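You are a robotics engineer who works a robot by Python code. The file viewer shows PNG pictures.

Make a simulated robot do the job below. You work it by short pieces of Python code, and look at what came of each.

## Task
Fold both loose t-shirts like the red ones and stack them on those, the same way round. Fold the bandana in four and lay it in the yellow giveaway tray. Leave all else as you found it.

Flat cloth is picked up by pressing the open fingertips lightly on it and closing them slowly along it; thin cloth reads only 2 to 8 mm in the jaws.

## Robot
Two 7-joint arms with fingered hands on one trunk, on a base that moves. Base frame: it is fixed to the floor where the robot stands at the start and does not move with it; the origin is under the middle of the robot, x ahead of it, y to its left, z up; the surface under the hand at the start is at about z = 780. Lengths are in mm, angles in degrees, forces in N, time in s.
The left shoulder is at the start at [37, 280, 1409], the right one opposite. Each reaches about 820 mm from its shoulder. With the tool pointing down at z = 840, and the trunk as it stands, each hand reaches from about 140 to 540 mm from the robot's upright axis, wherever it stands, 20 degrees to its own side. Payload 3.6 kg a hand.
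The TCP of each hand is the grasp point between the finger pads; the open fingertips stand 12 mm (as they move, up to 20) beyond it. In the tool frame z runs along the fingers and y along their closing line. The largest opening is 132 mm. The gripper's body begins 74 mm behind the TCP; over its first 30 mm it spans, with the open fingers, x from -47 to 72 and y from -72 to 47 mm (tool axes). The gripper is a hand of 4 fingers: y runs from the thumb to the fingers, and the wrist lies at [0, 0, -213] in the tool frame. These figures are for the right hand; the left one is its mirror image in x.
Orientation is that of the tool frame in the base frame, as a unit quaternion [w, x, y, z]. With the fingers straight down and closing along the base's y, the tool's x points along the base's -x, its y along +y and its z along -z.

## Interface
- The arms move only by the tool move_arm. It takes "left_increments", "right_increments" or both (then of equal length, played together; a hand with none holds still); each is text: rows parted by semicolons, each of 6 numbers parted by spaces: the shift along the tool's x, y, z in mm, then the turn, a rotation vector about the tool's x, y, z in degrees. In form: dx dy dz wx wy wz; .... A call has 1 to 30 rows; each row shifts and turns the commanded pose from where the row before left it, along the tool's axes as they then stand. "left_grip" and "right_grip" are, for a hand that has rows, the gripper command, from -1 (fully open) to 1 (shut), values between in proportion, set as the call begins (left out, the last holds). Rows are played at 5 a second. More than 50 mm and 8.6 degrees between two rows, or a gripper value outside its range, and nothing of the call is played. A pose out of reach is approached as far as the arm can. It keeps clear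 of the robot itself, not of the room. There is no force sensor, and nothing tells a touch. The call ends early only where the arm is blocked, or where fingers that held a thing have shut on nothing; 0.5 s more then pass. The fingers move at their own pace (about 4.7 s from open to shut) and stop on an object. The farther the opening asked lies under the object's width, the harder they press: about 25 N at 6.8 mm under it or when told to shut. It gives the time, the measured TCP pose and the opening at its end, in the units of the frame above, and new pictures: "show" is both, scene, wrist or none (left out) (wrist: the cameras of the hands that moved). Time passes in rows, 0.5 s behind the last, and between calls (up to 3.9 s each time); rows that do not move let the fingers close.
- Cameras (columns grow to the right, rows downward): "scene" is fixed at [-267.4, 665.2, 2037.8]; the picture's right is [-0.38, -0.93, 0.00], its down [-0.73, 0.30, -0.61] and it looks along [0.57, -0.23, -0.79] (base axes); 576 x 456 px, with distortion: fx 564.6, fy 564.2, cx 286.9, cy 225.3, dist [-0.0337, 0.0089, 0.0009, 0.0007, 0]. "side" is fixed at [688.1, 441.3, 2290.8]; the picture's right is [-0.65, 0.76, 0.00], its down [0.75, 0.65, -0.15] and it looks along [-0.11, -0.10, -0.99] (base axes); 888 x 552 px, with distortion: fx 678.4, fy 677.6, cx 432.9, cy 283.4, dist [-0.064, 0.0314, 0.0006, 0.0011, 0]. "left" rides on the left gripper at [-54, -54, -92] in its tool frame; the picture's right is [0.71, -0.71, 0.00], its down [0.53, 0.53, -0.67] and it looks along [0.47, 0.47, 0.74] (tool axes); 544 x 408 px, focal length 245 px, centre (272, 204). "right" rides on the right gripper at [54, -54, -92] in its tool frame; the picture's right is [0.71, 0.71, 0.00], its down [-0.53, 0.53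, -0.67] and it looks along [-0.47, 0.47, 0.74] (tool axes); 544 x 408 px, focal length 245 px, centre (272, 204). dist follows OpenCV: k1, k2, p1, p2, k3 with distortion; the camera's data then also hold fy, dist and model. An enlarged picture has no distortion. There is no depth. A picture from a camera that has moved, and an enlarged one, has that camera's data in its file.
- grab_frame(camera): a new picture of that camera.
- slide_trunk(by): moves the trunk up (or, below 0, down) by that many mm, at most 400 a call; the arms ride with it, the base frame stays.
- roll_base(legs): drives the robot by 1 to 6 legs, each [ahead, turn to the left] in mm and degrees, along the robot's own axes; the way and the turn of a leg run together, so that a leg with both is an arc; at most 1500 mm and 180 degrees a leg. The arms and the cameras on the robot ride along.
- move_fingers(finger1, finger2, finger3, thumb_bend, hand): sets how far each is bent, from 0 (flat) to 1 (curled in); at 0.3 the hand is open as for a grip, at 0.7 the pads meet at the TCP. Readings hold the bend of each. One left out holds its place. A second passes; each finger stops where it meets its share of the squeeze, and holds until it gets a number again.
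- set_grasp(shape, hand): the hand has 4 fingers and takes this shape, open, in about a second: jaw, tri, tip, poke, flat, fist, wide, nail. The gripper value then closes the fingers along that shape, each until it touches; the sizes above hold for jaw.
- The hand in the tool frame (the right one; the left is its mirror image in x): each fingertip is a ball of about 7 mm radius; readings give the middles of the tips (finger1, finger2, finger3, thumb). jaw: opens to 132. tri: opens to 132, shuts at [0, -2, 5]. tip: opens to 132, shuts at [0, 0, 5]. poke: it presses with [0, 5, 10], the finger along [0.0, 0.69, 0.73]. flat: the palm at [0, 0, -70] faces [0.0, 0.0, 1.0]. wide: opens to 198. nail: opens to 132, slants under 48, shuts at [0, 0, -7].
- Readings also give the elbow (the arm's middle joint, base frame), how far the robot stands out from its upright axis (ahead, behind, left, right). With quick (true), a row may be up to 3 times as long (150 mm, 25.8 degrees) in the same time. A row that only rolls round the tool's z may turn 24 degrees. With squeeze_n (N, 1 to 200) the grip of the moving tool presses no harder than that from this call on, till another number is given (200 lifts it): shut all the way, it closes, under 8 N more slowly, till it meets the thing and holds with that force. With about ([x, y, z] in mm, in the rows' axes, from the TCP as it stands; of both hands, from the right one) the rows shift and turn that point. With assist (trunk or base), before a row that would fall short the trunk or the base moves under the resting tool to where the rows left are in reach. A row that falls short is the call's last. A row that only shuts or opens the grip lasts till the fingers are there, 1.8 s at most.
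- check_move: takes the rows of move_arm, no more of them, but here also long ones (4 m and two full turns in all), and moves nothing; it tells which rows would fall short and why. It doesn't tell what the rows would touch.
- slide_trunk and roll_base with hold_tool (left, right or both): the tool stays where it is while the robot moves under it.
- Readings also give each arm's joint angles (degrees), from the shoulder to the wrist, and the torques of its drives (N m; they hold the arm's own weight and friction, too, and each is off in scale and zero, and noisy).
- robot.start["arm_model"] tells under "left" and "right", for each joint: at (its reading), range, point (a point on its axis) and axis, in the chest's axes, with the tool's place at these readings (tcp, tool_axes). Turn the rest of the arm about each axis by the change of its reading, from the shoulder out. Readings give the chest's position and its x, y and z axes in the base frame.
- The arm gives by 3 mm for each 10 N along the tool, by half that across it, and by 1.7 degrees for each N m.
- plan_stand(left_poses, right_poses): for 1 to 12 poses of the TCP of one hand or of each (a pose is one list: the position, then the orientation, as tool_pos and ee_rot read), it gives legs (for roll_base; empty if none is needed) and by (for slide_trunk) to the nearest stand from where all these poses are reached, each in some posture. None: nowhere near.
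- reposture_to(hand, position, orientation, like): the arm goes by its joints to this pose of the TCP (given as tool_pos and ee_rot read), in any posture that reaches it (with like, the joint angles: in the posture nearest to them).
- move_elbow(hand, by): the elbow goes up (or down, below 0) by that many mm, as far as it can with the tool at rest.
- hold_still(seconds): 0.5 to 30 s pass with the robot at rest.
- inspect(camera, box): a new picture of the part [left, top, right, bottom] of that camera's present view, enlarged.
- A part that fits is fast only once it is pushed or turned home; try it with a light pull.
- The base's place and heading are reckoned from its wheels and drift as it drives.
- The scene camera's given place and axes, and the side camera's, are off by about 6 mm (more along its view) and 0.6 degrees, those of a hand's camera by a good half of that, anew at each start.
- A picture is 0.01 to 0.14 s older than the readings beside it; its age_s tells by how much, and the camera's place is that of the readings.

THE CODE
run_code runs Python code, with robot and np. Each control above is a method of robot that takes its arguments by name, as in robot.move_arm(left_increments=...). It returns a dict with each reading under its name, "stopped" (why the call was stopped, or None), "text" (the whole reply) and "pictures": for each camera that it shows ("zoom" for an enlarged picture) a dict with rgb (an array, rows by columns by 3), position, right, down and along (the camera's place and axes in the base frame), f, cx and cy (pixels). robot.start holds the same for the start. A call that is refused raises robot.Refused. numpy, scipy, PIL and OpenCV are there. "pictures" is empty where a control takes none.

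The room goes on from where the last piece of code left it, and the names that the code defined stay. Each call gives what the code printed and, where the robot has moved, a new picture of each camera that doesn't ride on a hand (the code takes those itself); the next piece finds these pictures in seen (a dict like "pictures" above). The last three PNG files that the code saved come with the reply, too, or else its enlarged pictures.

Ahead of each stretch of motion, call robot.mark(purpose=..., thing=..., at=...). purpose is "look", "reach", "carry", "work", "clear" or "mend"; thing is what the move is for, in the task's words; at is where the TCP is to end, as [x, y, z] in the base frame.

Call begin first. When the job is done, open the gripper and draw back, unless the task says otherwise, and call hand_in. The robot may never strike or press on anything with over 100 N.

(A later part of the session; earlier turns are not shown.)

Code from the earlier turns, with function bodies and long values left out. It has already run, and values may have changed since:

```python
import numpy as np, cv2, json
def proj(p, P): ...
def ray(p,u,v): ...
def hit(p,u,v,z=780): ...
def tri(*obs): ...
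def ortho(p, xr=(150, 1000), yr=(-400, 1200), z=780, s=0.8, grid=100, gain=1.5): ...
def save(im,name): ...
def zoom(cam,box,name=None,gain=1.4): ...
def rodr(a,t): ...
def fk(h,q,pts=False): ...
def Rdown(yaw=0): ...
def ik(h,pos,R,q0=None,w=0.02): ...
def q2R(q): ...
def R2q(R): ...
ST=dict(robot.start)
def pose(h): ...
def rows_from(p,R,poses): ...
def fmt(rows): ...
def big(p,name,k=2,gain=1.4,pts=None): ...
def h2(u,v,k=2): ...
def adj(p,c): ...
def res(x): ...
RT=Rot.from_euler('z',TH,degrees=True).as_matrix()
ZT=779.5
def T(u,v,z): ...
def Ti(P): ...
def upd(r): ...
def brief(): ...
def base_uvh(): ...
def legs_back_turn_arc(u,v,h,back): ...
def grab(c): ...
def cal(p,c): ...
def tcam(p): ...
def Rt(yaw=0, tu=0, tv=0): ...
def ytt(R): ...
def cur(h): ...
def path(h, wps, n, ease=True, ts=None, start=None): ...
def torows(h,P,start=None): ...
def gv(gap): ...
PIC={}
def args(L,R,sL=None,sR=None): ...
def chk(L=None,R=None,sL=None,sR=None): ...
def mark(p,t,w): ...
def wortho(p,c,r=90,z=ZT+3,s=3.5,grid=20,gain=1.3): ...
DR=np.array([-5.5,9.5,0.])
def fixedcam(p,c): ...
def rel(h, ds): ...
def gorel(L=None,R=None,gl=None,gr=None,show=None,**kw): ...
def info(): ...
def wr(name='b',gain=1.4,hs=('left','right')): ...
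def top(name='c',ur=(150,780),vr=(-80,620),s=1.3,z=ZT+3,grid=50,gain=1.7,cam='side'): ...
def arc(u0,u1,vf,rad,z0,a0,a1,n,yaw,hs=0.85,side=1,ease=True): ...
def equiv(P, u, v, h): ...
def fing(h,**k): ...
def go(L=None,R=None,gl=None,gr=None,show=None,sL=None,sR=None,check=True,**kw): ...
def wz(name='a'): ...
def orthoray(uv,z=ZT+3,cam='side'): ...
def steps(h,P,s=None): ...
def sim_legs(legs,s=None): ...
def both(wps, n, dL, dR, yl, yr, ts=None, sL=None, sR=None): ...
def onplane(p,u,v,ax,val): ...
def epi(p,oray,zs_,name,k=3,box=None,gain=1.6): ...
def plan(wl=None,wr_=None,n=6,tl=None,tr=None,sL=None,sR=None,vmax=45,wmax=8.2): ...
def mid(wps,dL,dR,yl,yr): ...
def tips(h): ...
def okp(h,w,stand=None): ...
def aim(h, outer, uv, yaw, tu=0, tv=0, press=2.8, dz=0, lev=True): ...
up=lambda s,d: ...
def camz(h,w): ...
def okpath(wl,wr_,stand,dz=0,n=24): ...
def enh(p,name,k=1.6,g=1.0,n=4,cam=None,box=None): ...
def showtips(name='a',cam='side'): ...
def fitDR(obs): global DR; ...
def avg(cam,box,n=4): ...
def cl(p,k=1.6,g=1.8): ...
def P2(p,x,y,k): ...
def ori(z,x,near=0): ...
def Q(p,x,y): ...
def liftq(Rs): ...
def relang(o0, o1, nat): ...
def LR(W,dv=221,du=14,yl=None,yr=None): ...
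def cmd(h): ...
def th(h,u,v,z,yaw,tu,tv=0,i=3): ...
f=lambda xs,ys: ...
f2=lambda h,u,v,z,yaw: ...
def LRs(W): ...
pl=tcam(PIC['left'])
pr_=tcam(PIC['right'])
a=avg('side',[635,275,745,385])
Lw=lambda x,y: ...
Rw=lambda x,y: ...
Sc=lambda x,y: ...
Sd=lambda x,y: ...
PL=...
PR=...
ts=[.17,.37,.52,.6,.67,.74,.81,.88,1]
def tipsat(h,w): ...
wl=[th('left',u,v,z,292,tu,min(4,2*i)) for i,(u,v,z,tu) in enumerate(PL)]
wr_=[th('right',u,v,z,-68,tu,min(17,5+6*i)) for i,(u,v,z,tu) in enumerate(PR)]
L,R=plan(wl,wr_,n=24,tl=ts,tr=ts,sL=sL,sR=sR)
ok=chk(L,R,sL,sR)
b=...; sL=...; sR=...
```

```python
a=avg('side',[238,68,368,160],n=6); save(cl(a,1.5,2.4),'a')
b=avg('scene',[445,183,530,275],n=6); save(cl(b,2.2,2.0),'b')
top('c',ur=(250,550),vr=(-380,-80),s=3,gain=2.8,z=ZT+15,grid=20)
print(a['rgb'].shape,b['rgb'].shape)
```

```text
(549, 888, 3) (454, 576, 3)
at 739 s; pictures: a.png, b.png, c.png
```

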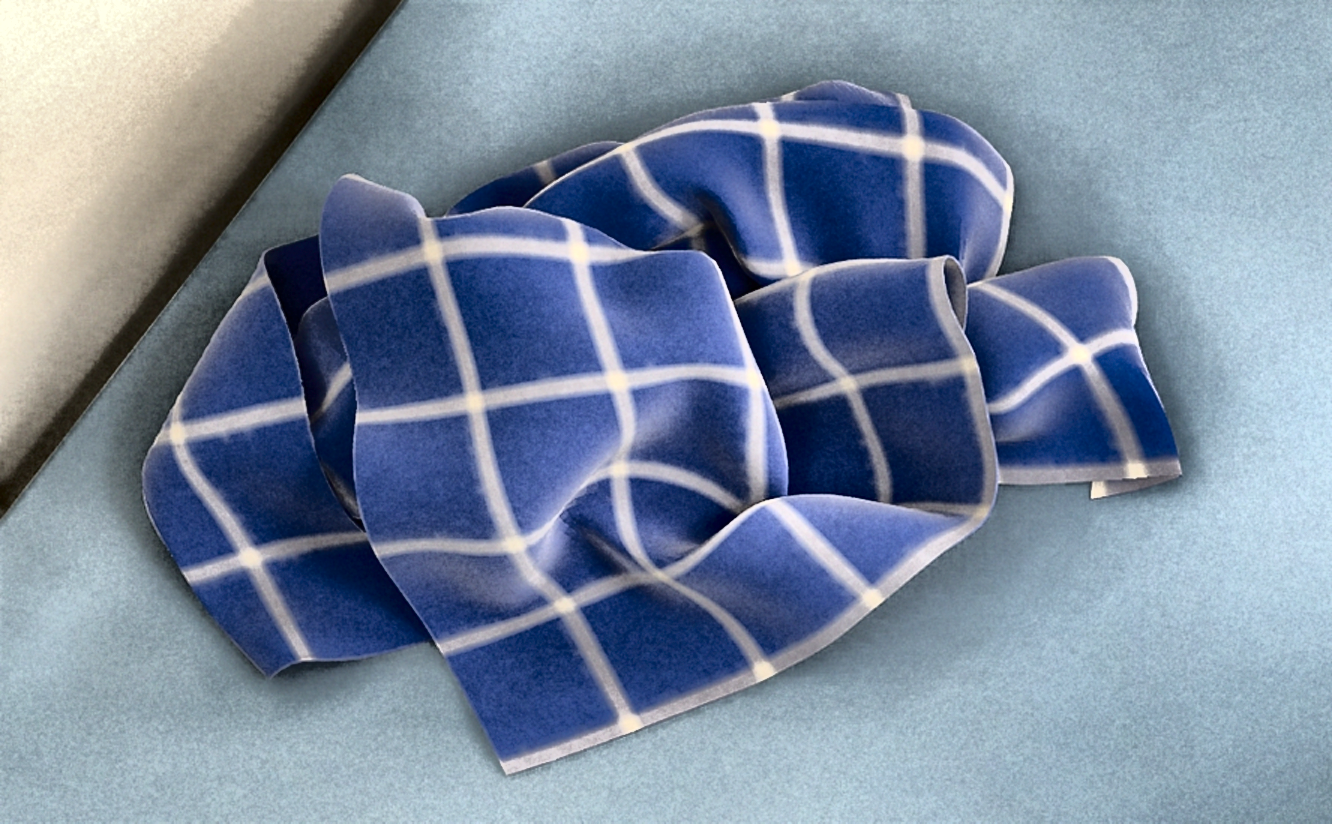

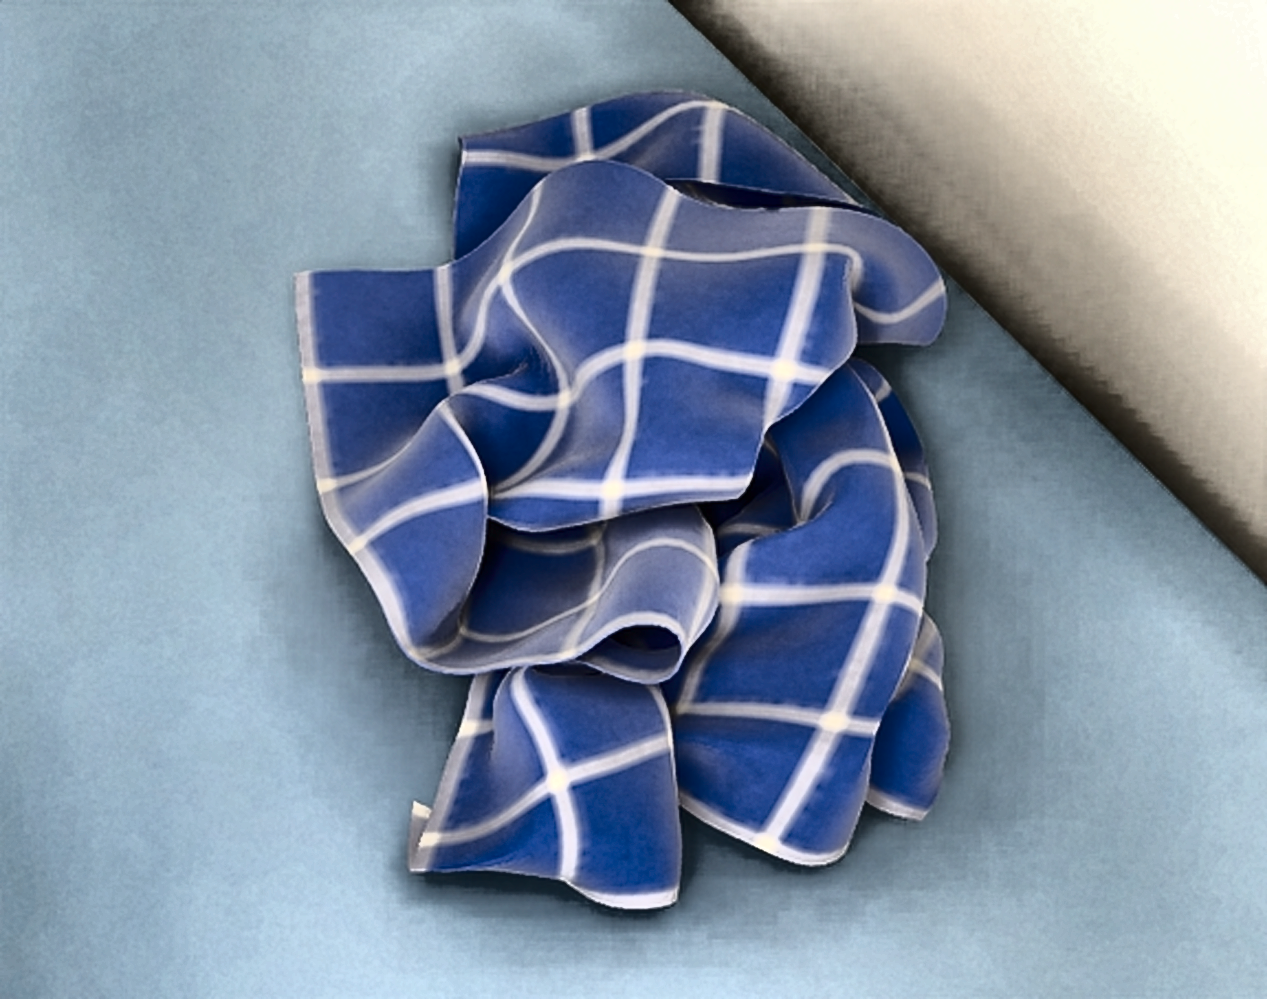

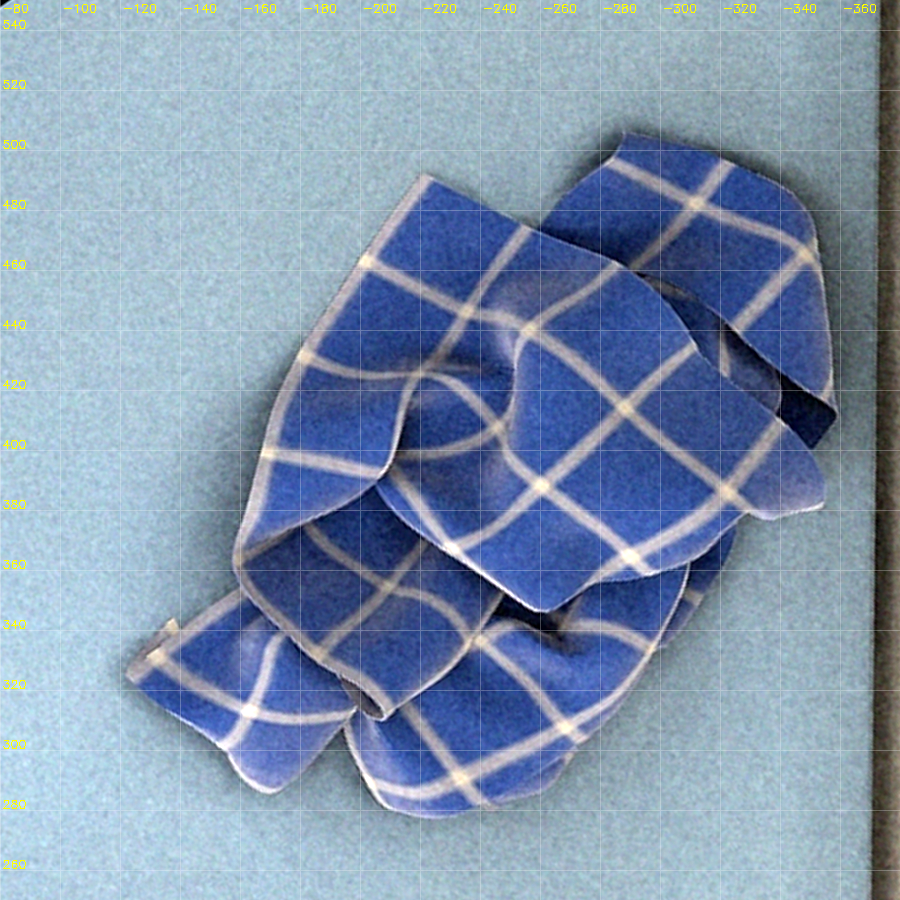

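```python
Sc=lambda x,y:P2(b,x,y,2.2); Sd=lambda x,y:P2(a,x,y,1.5)
pts={'A':((503,772),(296,274)),'w1':((630,720),(311,375)),'w2':((764,670),(326,485)),'w3':((872,600),(356,548)),'w4':((980,515),(422,660)),'w5':((968,363),(568,655)),
'p1':((440,650),(442,268)),'p2':((375,552),(538,185)),'p3':((358,416),(670,190)),'p4':((328,287),(820,210)),'i11':((565,604),(455,368)),'i21':((513,543),(505,272)),
'Btip':((1093,497),(416,803)),'Bfold':((1181,472),(412,870)),'Bw1':((1136,470),(430,840)),'Bi':((1080,353),(558,780)),'Bfar':((1125,262),(672,900)),'Bw2':((1000,478),(470,728)),'Bedge':((1135,335),(570,880)),
'C':((270,677),(460,140)),'C1':((250,556),(585,158)),'C2':((177,433),(712,105))}
BP={}
for k,(p,q) in pts.items():
    X,e=tri(Sd(*p),Sc(*q)); BP[k]=X; print(k,X.round(0),np.round(e[0],1))
a2=avg('side',[330,90,366,130],n=8); b2=avg('scene',[465,240,497,272],n=8)
save(np.hstack([cl(a2,1.0,2.6)[:549],np.pad(cl(b2,1.0,2.2),((0,95),(0,0),(0,0)))[:549]]),'a')
```

```text
A [ 492. -223.  783.] 2.8
w1 [ 462. -204.  785.] 2.6
w2 [ 430. -182.  786.] 2.0
w3 [ 402. -164.  803.] 1.8
w4 [ 367. -155.  803.] 0.8
w5 [ 341. -173.  825.] 1.6
p1 [ 474. -257.  785.] 2.3
p2 [ 467. -273.  816.] 2.4
p3 [ 443. -293.  829.] 2.9
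p4 [ 419. -320.  831.] 2.1
i11 [ 445. -237.  786.] 2.0
i21 [ 446. -244.  821.] 2.4
Btip [ 342. -139.  784.] 1.4
Bfold [ 324. -122.  789.] 1.4
Bw1 [ 330. -133.  787.] 1.4
Bi [ 319. -156.  812.] 1.4
Bfar [ 285. -168.  794.] 0.3
Bw2 [ 352. -162.  788.] 0.6
Bedge [ 301. -152.  794.] 2.2
C [ 506. -288.  787.] 2.5
C1 [ 482. -311.  791.] 2.7
C2 [ 470. -337.  812.] 3.2
at 739 s; pictures: a.png
```

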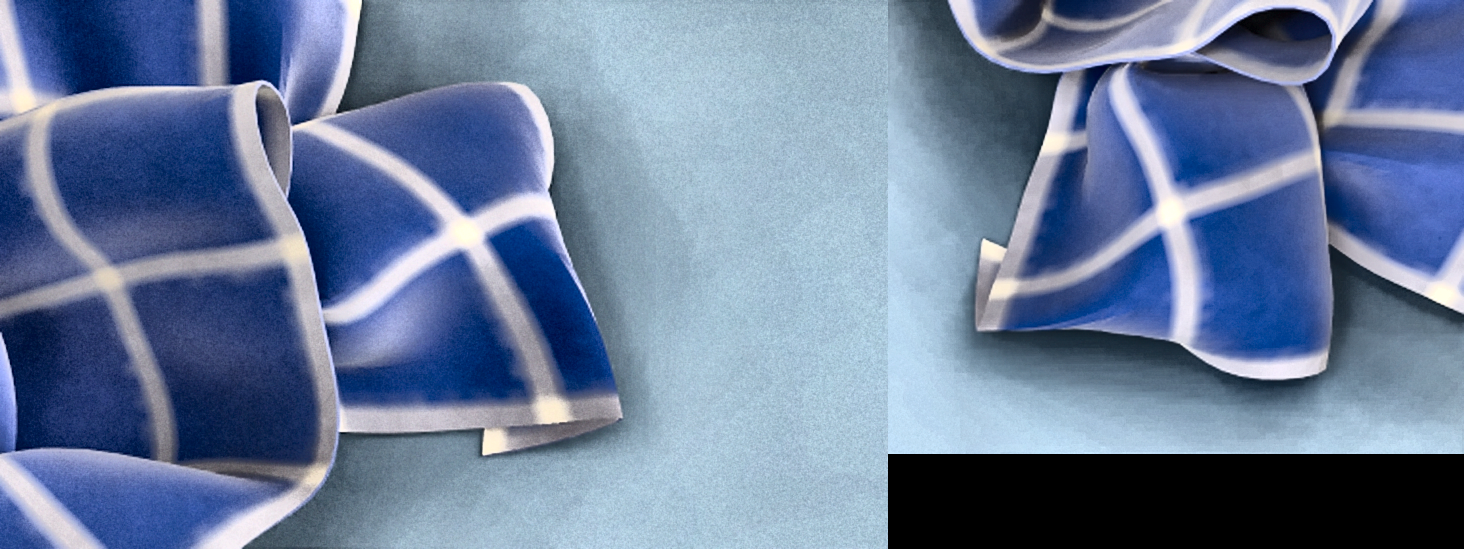

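```python
sc0=fixedcam(grab('scene'),'scene'); print('leg foot',hit(sc0,462,350,0).round(0),'skirting',hit(sc0,480,345,0).round(0),hit(sc0,570,440,0).round(0))
def tl(d,th_): return [th_*d[0],th_*d[1]]
for st in((-30,170,-45),(-30,190,-45),(-30,210,-45),(-30,190,-38),(-30,210,-52)):
    print(st,[okp('left',[465,-212,797,55]+tl((-.57,-.82),t),st)[:45] for t in(12,22,30)],okp('right',[337,-146,791,-143,0,0],st)[:60])
```

```text
leg foot [ 340. -351.    0.] skirting [ 323. -427.   -0.] [-118. -468.    0.]
(-30, 170, -45) ['ok', 'ok', 'ok'] row 4, 5, 6, 7, 8 (row 4: the arm would meet the other arm; 
(-30, 190, -45) ['ok', 'ok', 'ok'] row 4, 5, 6, 7, 8 (row 4: the arm would meet the other arm; 
(-30, 210, -45) ['row 7, 8 (row 7: the arm is stretched; short ', 'ok', 'ok'] row 4, 5, 6, 7, 8 (row 4: the arm would meet the other arm; 
(-30, 190, -38) ['row 7, 8 (row 7: the arm is stretched; short ', 'row 7, 8 (row 7: the arm is stretched; short ', 'row 8 (row 8: the arm is stretched; short by '] row 5, 6, 7, 8 (row 5: the arm would meet the other arm; sho
(-30, 210, -52) ['ok', 'ok', 'ok'] row 4, 5, 6, 7, 8 (row 4: the arm would meet the other arm;
at 739 s; pictures: scene, side
```

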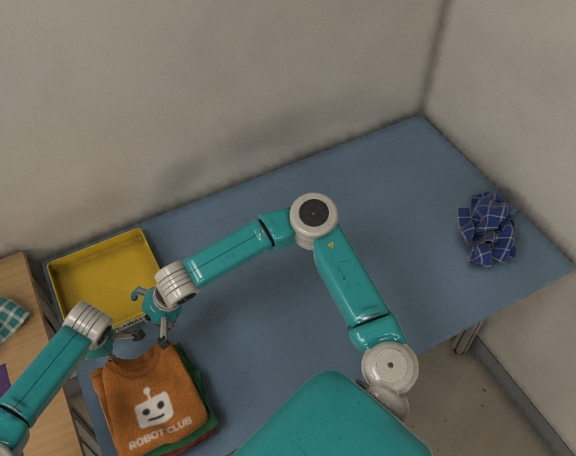

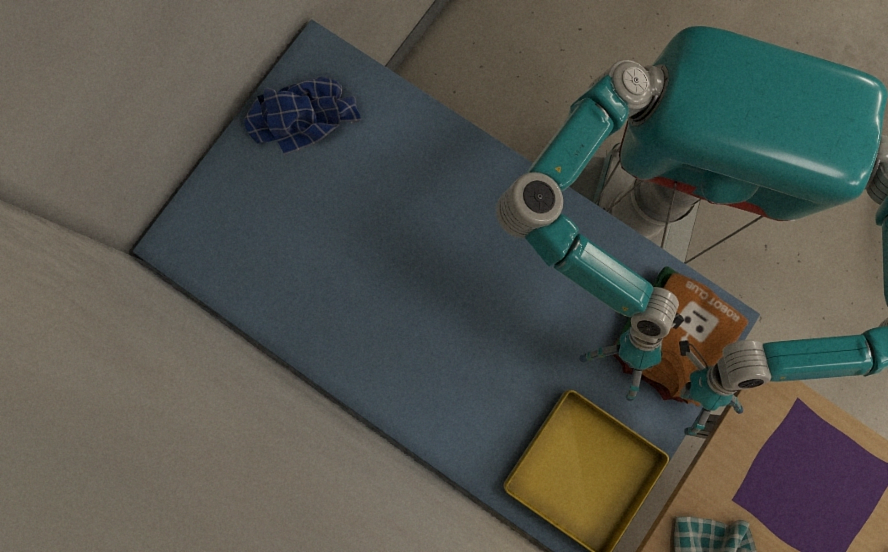

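```python
mark('reach','bandana',[465,-212,797])
wl=[[440,810,975,262,12,0],[350,840,1000,190,4,0],[298,852,990,118,0,0]]
wr_=[[455,645,960,-70,14,10],[390,600,985,-76,5,3],[337,575,985,-82,0,0]]
L,R=plan(wl,wr_,n=18,sL=sL,sR=sR); ok=chk(L,R,sL,sR); print(len(L),ok,steps('left',L,sL))
def legsW(u,v,h,tail=160):
    u0,v0,h0=base_uvh(); W0=np.array([u0,v0])+54*np.array([np.cos(np.radians(h0)),np.sin(np.radians(h0))]); W1=np.array([u,v])+54*np.array([np.cos(np.radians(h)),np.sin(np.radians(h))])
    from scipy.optimize import fsolve
    def f(x): return sim_legs([[0,x[0]-h0],[x[1],0],[tail,h-x[0]]],(W0[0],W0[1],h0))[:2]-W1
    d=W1-W0; x=fsolve(f,[np.degrees(np.arctan2(d[1],d[0])),np.linalg.norm(d)-tail]); return [[0,float(x[0]-h0)],[float(x[1]),0],[tail,float(h-x[0])]]
lg=legsW(-32,190,-46); print(np.round(lg,1))
if ok:
    r=go(L,R,sL=sL,sR=sR)
    fing('left',finger2=0.6,thumb_bend=0.6); fing('right',finger2=0.6,thumb_bend=0.6)
    print(ST['stands out'])
    top('a',ur=(160,520),vr=(580,920),s=2.4,gain=2.3,z=860)
```

```text
29 True (np.float64(11.3), np.float64(8.0))
[[   0.  -115.2]
 [ 318.3    0. ]
 [ 160.    52.7]]
left [1.0, 0.6, 0.01, 0.6] [[17.6, -0.7, -38.9], [0.2, 22.8, 5.4], [97.5, 0.2, -11.7], [-0.2, -23.0, 5.3]]
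right [1.0, 0.6, 0.01, 0.6] [[-17.0, 0.0, -37.5], [-0.5, 23.9, 5.2], [-98.3, -0.5, -10.5], [-0.2, -22.6, 5.6]]
[470.0, 260.0, 480.0, 480.0]
at 748 s; pictures: scene, side, a.png
```

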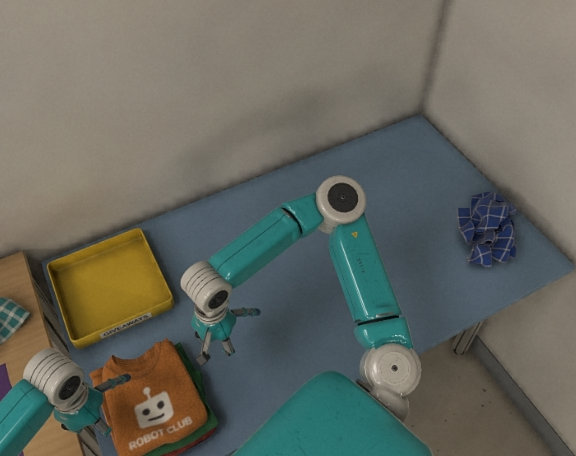

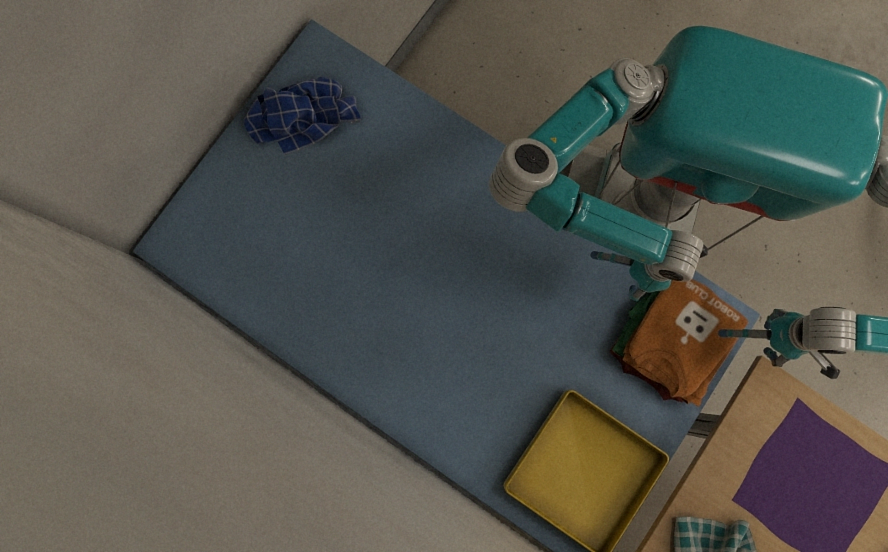

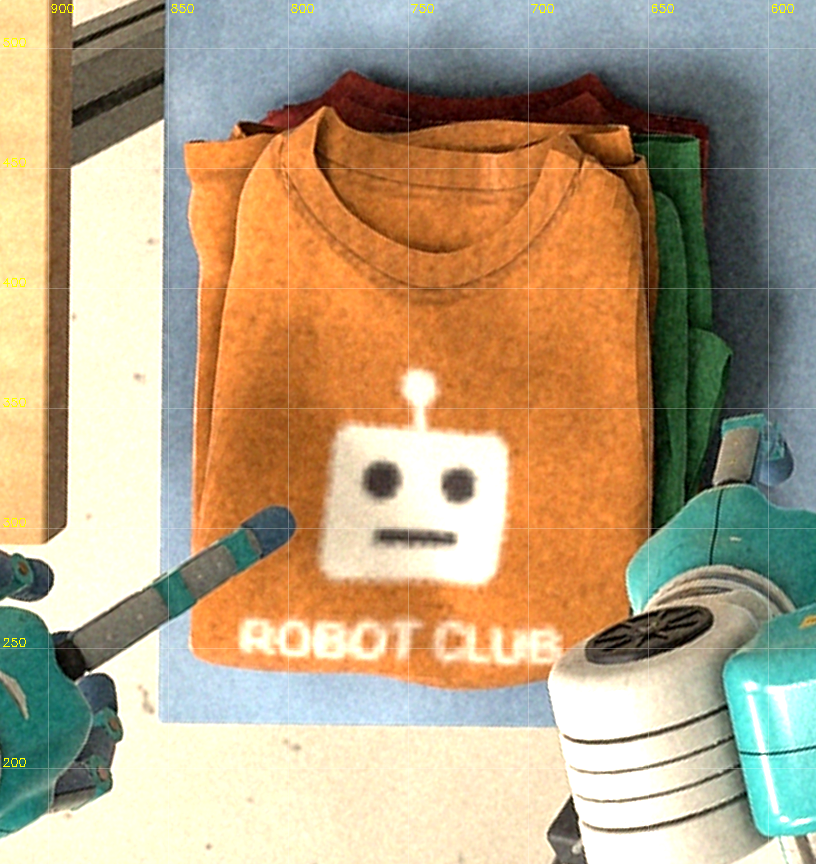

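```python
lg[1][0]=305
r=upd(robot.roll_base(legs=lg)); print(r['stopped'],base_uvh().round(1),cur('left').round(0),cur('right').round(0),[k for k in r if k not in robot.start],ST['stands out'])
showtips('a')
```

```text
stopped in leg 3: the robot was blocked (the scanner: something stands in an arm's way); the commanded pose is now the measured one [-46.1 183.1 -56.2] [304. -63. 990.  46.  -0.  -0.] [  51. -186.  986. -154.    0.   -0.] ['stopped in leg 3'] [470.0, 260.0, 480.0, 480.0]
left [[422.0, 164.0], [530.0, 277.0], [379.0, -57.0], [370.0, 310.0]]
right [[450.0, -368.0], [369.0, -229.0], [498.0, -561.0], [525.0, -211.0]]
at 761 s; pictures: scene, side, a.png
```

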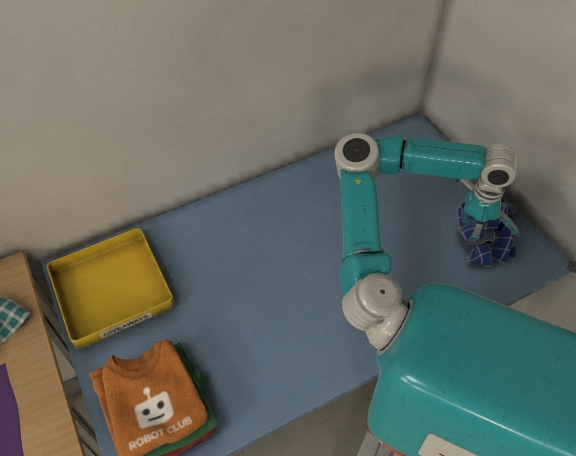

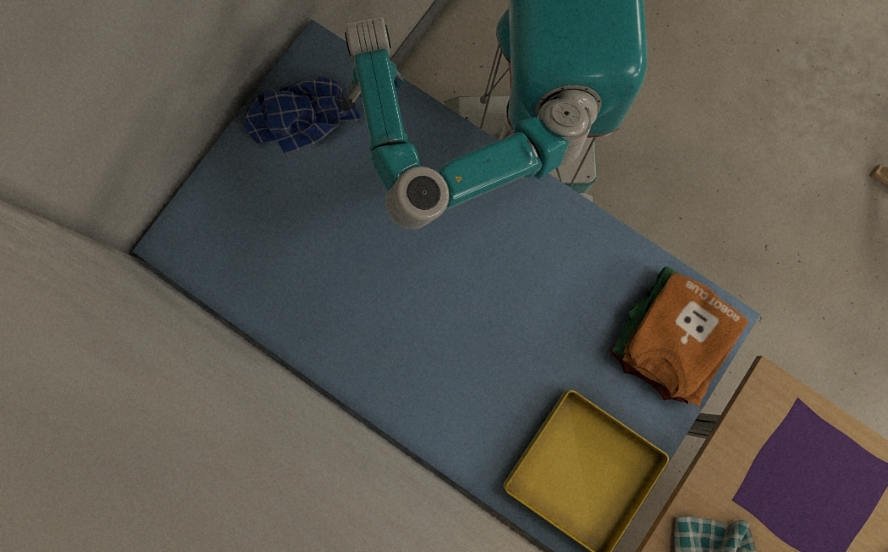

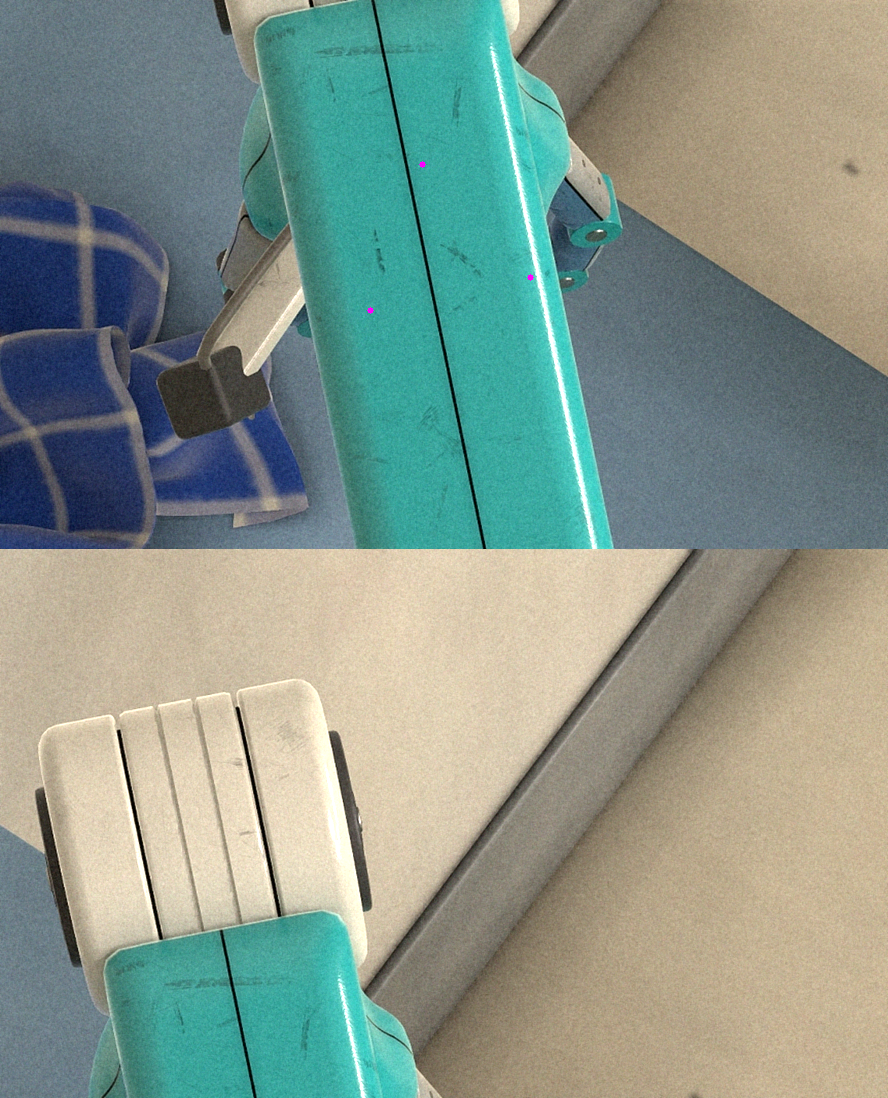

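```python
print(r['text'][:900])
print('elbow R',Ti(ST['right_elbow']).round(0),'L',Ti(ST['left_elbow']).round(0),tips('right').round(0))
s0=fixedcam(grab('side'),'side')
for nm,(x,y),z in(('tbl corner near R',(311,20),ZT),('tbl corner far R',(132,252),ZT),('skirting a',(392,66),0),('skirting b',(448,0),0),('skirting top a',(388,62),80),('skirting top b',(437,0),80)): print(nm,hit(s0,x,y,z).round(0))
for c in('left','right'): PIC[c]=grab(c)
wr('b',1.3)
```

```text
time: 761.4
left_tool_pos: [308.2, -34.0, 990.1]
left_ee_rot: [-0.001, -0.433, 0.901, 0.0]
left_finger_gap: 37.6
left_shape: fingers
left_bend: [1.0, 0.6, 0.01, 0.6]
left_fingertips: [[17.6, -0.7, -38.9], [0.2, 22.8, 5.4], [97.5, 0.2, -11.7], [-0.2, -23.0, 5.3]]
left_joint angles: [97.1, 54.8, -66.5, 111.6, 106.5, -95.7, -89.3]
left_joint torques: [8.08, 4.29, 3.85, 0.15, 0.08, -0.11, -0.13]
left_elbow: [468.0, 204.8, 1168.0]
right_tool_pos: [68.9, -180.3, 985.6]
right_ee_rot: [0.001, 0.963, 0.271, 0.001]
right_finger_gap: 37.8
right_shape: fingers
right_bend: [1.0, 0.6, 0.01, 0.6]
right_fingertips: [[-17.0, 0.0, -37.5], [0.2, 23.2, 5.9], [-98.3, -0.5, -10.5], [-0.2, -22.6, 5.6]]
right_joint angles: [108.9, 55.8, -79.2, 119.0, 112.3, -84.4, 93.0]
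right_joint torques: [11.34, 1.94, 5.48, -2.04, 0.1, 0.02, 0.03]
right_elbow: [-184.8, -320.1, 1216.9]
trunk travel left (down, up): [-349.0, 3
elbow R [-215. -301. 1217.] L [ 485.  159. 1168.] [[  36. -193. 1023.]
 [  62. -207.  980.]
 [ -37. -229.  996.]
 [  41. -166.  980.]]
tbl corner near R [ 179. -376.  780.]
tbl corner far R [ 874. -383.  780.]
skirting a [-123. -404.    0.]
skirting b [-454. -383.    0.]
skirting top a [ -98. -398.   80.]
skirting top b [-391. -390.   80.]
at 761 s; pictures: b.png
```

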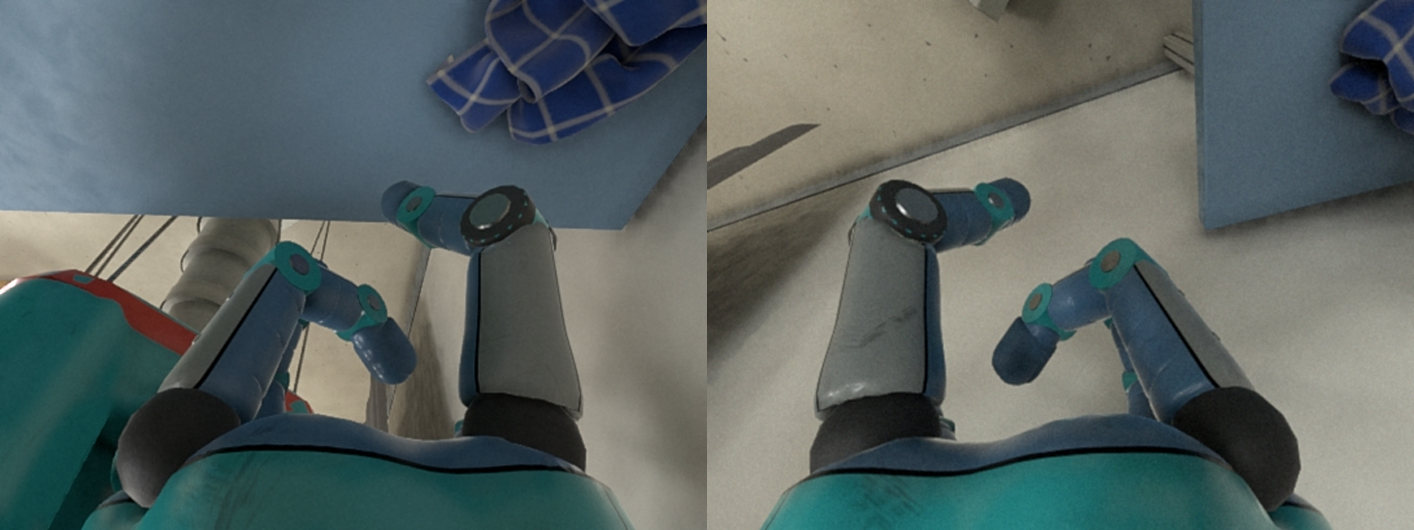

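```python
def turnW(dh):
    u0,v0,h0=base_uvh(); c=lambda h:54*np.array([np.cos(np.radians(h)),np.sin(np.radians(h))]); p=np.array([u0,v0])+c(h0)-c(h0+dh); return (p[0],p[1],h0+dh)
for dh in(11,13,15):
    st=turnW(dh)
    gA=[465,-212,797,55]+tl((-.57,-.82),22)
    print(dh,np.round(st),okpath([up(gA,60),gA,[500,-60,1000,70,-5,-15],[500,-60,1000,70,-5,-15]],[[270,-160,900,-143,0,0],[270,-160,900,-143,0,0],[300,-150,860,-143,0,0],[337,-146,791,-143,0,0]],st,0,n=24))
```

```text
11 [-54. 177. -45.] ok
13 [-55. 175. -43.] ok
15 [-57. 174. -41.] left  row 12, 13 (row 12: the arm is stretched; short by 8.0 mm and 0.0 degrees; another posture of the arm reaches
at 761 s; pictures: scene, side
```

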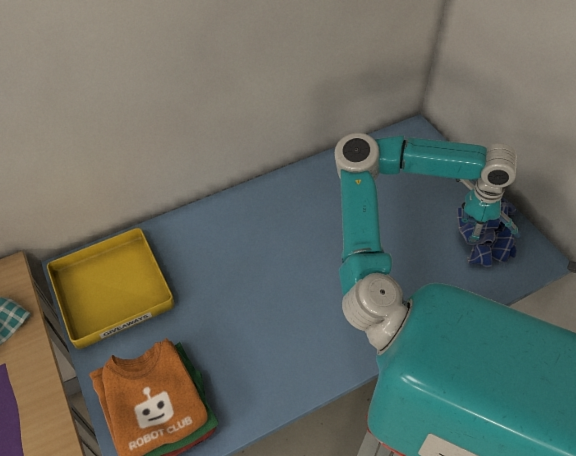

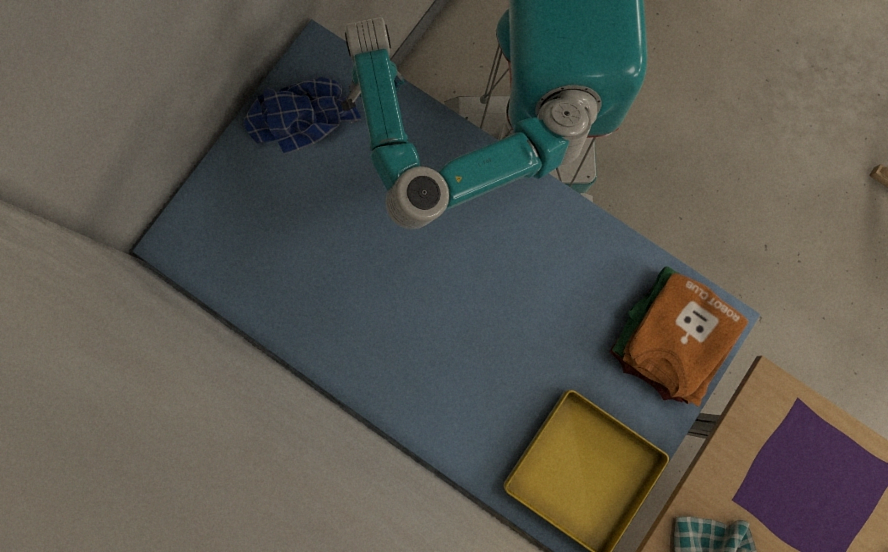

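```python
showtips('a')
im=top('b',ur=(150,760),vr=(-430,200),s=1.4)
p=grab('scene'); big(p,'c',1.8,1.5)
print(cur('left'),cur('right'),base_uvh())
print({k:ST[k] for k in ST if 'elbow' in k or 'stand' in k or 'joint' in k})
```

```text
left [[422.0, 164.0], [530.0, 277.0], [379.0, -57.0], [370.0, 310.0]]
right [[450.0, -368.0], [369.0, -229.0], [498.0, -561.0], [525.0, -211.0]]
[303.54 -63.31 990.1   45.85  -0.11  -0.04] [  51.35 -186.06  985.6  -154.05    0.13   -0.09] [-46.1  183.15 -56.19]
{'left_joint angles': [97.1, 54.8, -66.5, 111.6, 106.5, -95.7, -89.3], 'left_joint torques': [8.08, 4.29, 3.85, 0.15, 0.08, -0.11, -0.13], 'left_elbow': [468.0, 204.8, 1168.0], 'right_joint angles': [108.9, 55.8, -79.2, 119.0, 112.3, -84.4, 93.0], 'right_joint torques': [11.34, 1.94, 5.48, -2.04, 0.1, 0.02, 0.03], 'right_elbow': [-184.8, -320.1, 1216.9], 'stands out': [470.0, 260.0, 480.0, 480.0], "left joints allow a turn about the tool's z of": [80.0, -270.0], "right joints allow a turn about the tool's z of": [120.0, -270.0]}
at 761 s; pictures: a.png, b.png, c.png
```

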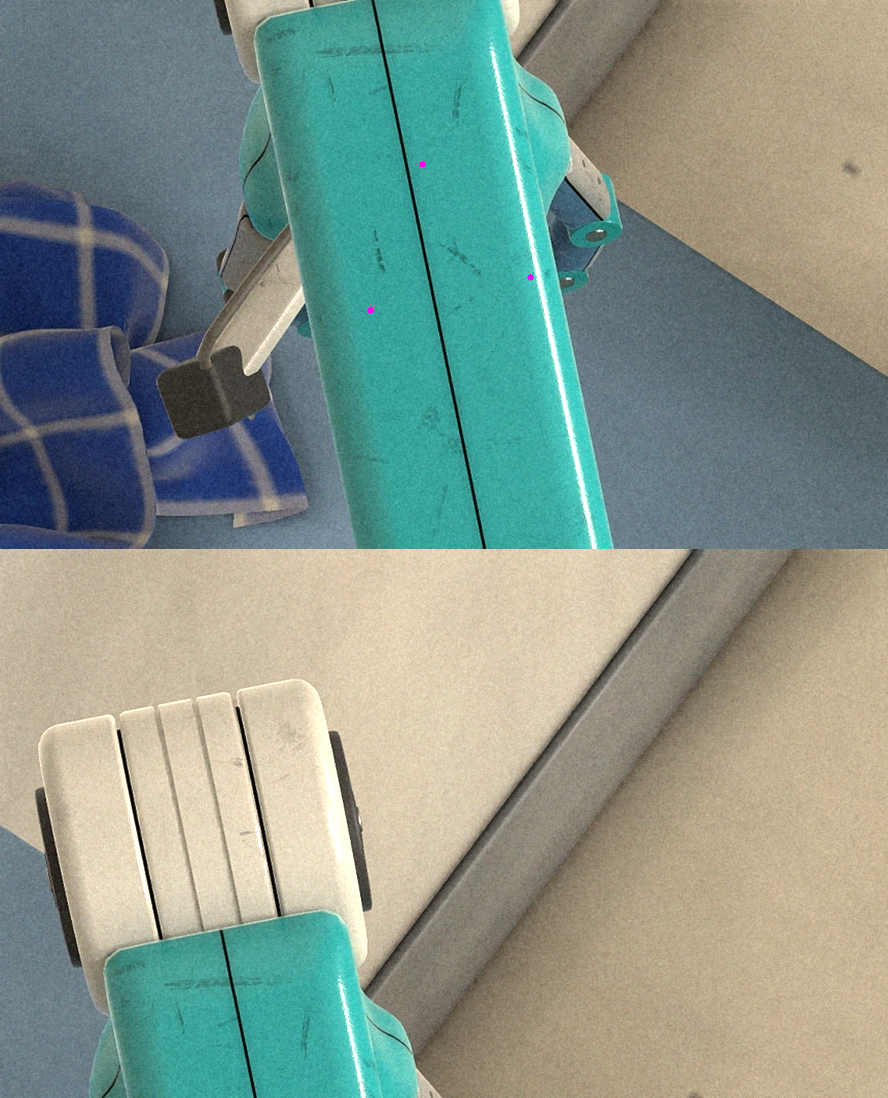

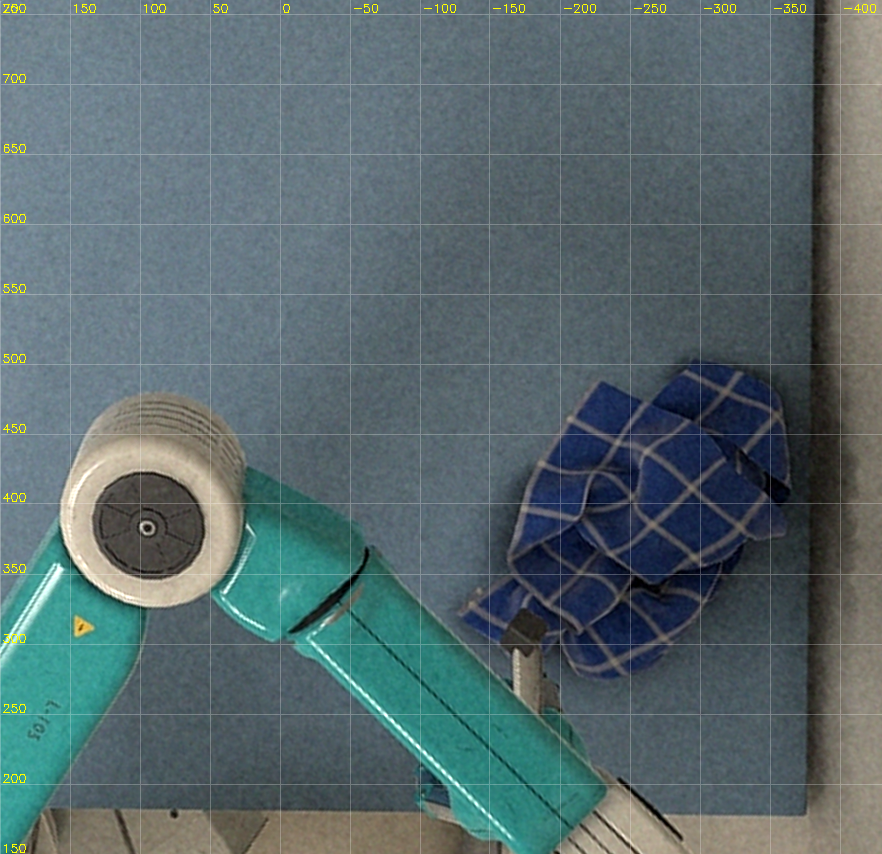

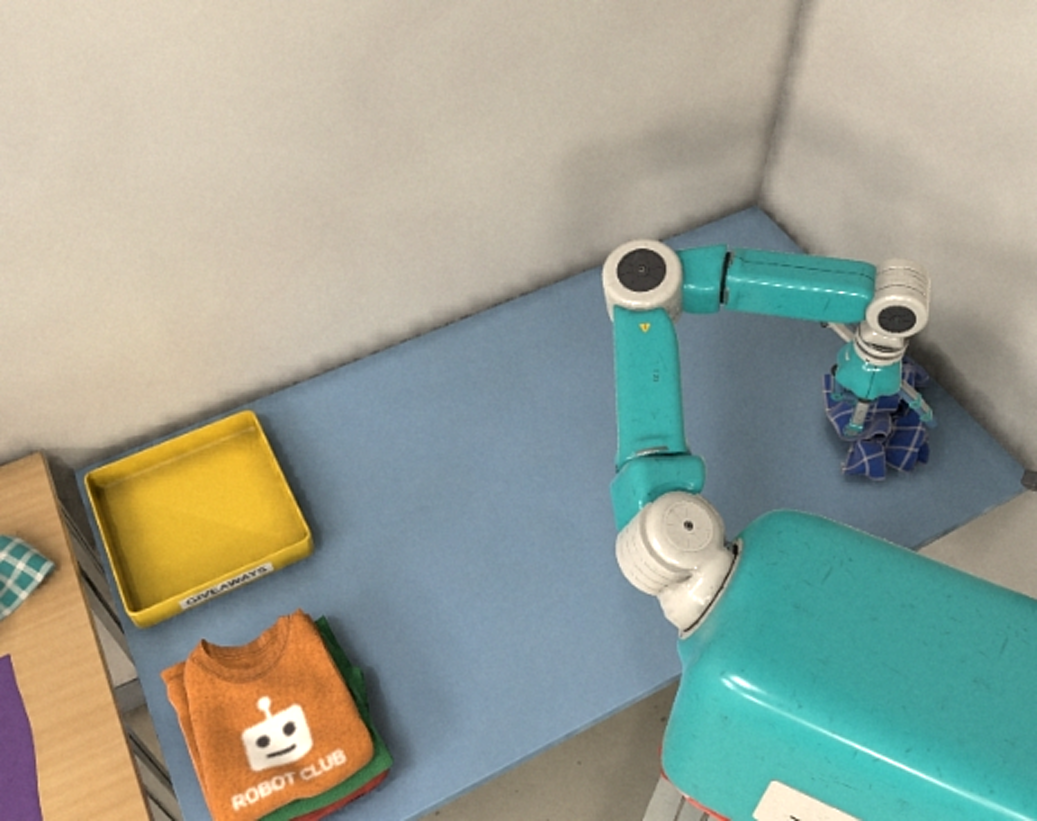

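```python
pL=grab('left'); pR=grab('right'); PIC['left']=pL; PIC['right']=pR
wr('a')
c=proj(tcam(pL),np.array([[492,-223,783],[342,-139,784],[400,-240,800]],float)); print(c)
```

```text
[[ 541.14 -261.46]
 [ 348.11   35.07]
 [ 493.54  -46.39]]
at 761 s; pictures: a.png
```

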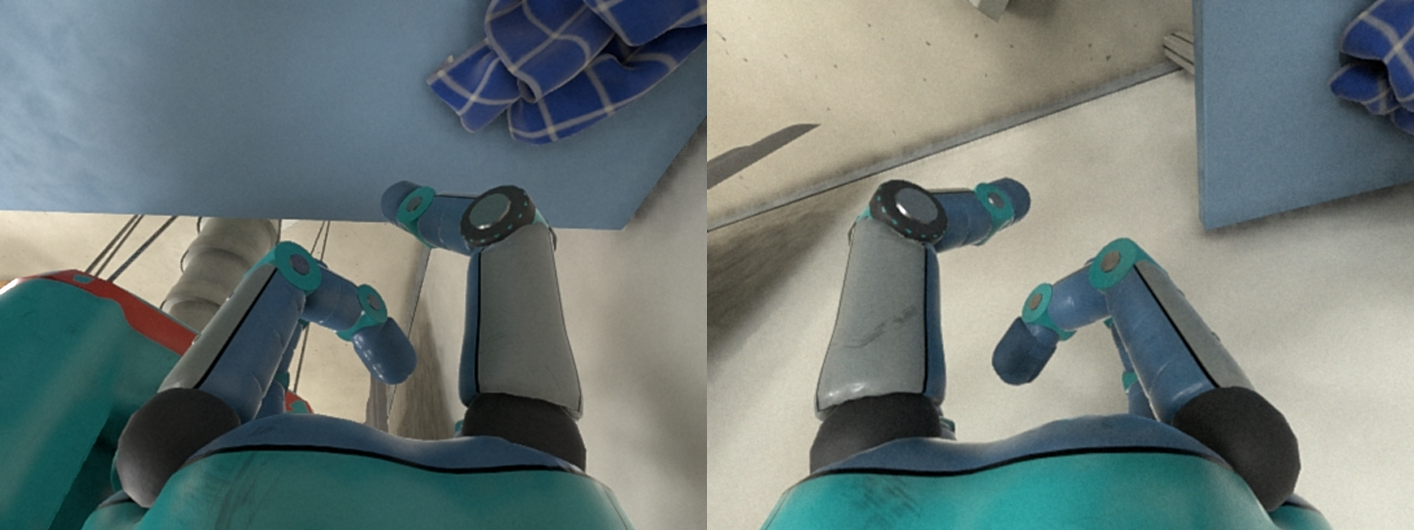

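```python
a=avg('left',[310,0,500,142],4)
big(a,'a',1.7,1.7)
im1=wortho(pL,(300,-220),r=170,s=2.6,grid=20,gain=1.6)
im2=top(None,ur=(130,470),vr=(-390,-50),s=2.6,grid=20)
save(im1,'b'); save(im2,'c')
```

```text
at 761 s; pictures: a.png, b.png, c.png
```

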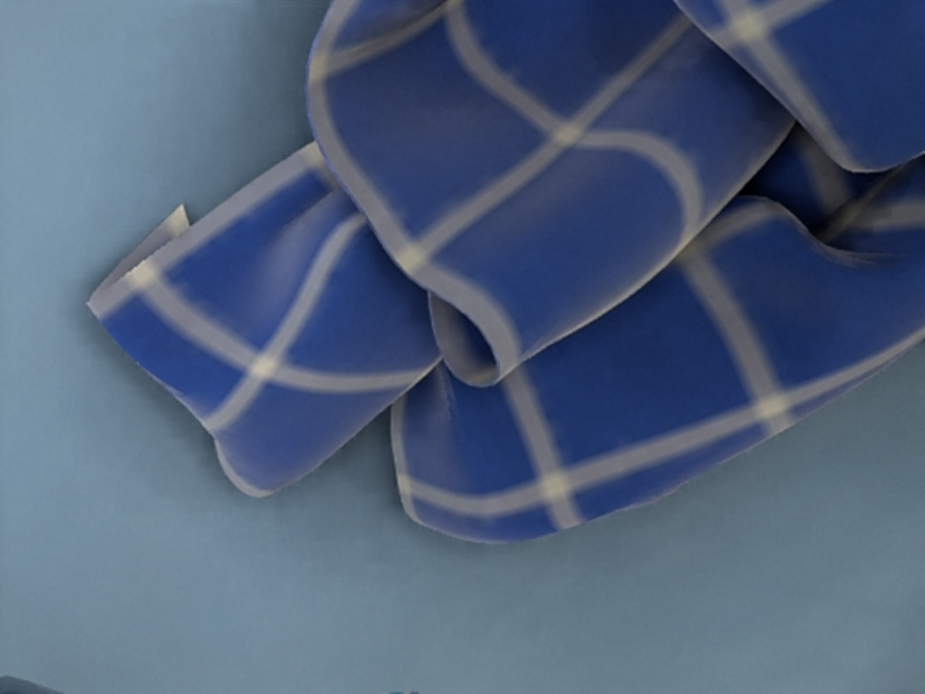

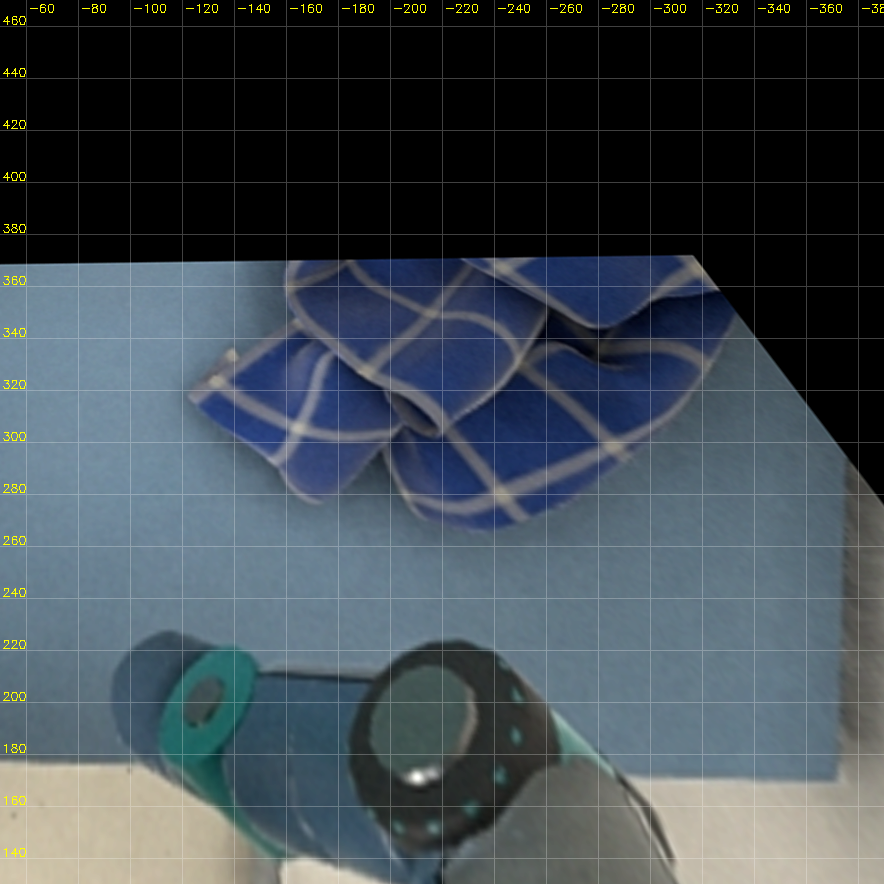

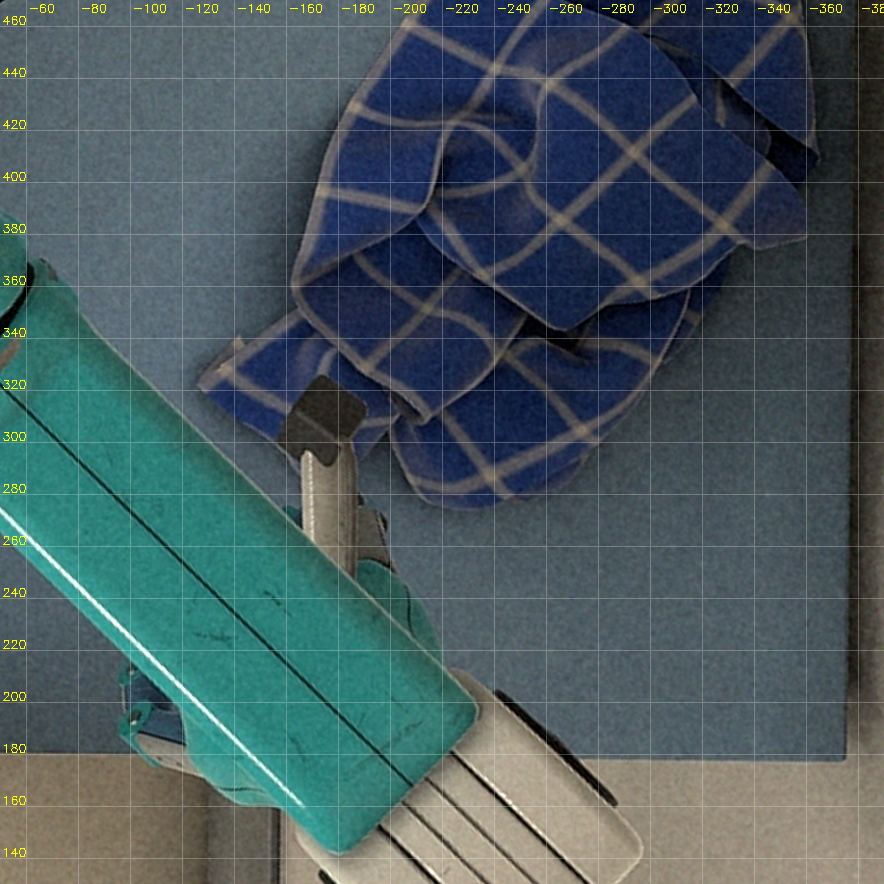

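```python
DR[:2]+=[-5,2]
st=turnW(11.5); print(st)
wL=equiv([[440,-130,940,55,-6,-9]],*st)[0]; wR=equiv([[262,-150,930,-143,0,0]],*st)[0]
print(wL,wR)
L,R=plan([list(wL)],[list(wR)],n=8)
print(len(L),chk(L,R))
print(robot.check_move(**args(L,R))['text'])
print(Ti(*ST['right_elbow']) if True else '')
```

```text
(np.float64(-54.44376160708377), np.float64(176.25435886004425), np.float64(-44.68589437097487))
[ 377.36 -215.54  940.     43.5    -7.67   -7.62] [ 198.94 -199.65  930.   -154.5     0.      0.  ]
8 True
every row is in reach
left fingertips at the last pose, as now bent (base frame): [[390.0, -185.0, 982.0], [378.0, -164.0, 935.0], [334.0, -249.0, 970.0], [413.0, -194.0, 935.0]]
right fingertips at the last pose, as now bent (base frame): [[203.0, -188.0, 969.0], [229.0, -199.0, 925.0], [133.0, -230.0, 941.0], [205.0, -160.0, 925.0]]
Traceback (most recent call last):
  File "code261", line 8, in <module>
    print(Ti(*ST['right_elbow']) if True else '')
          ~~^^^^^^^^^^^^^^^^^^^^
TypeError: Ti() takes 1 positional argument but 3 were given
at 761 s; pictures: scene, side
```

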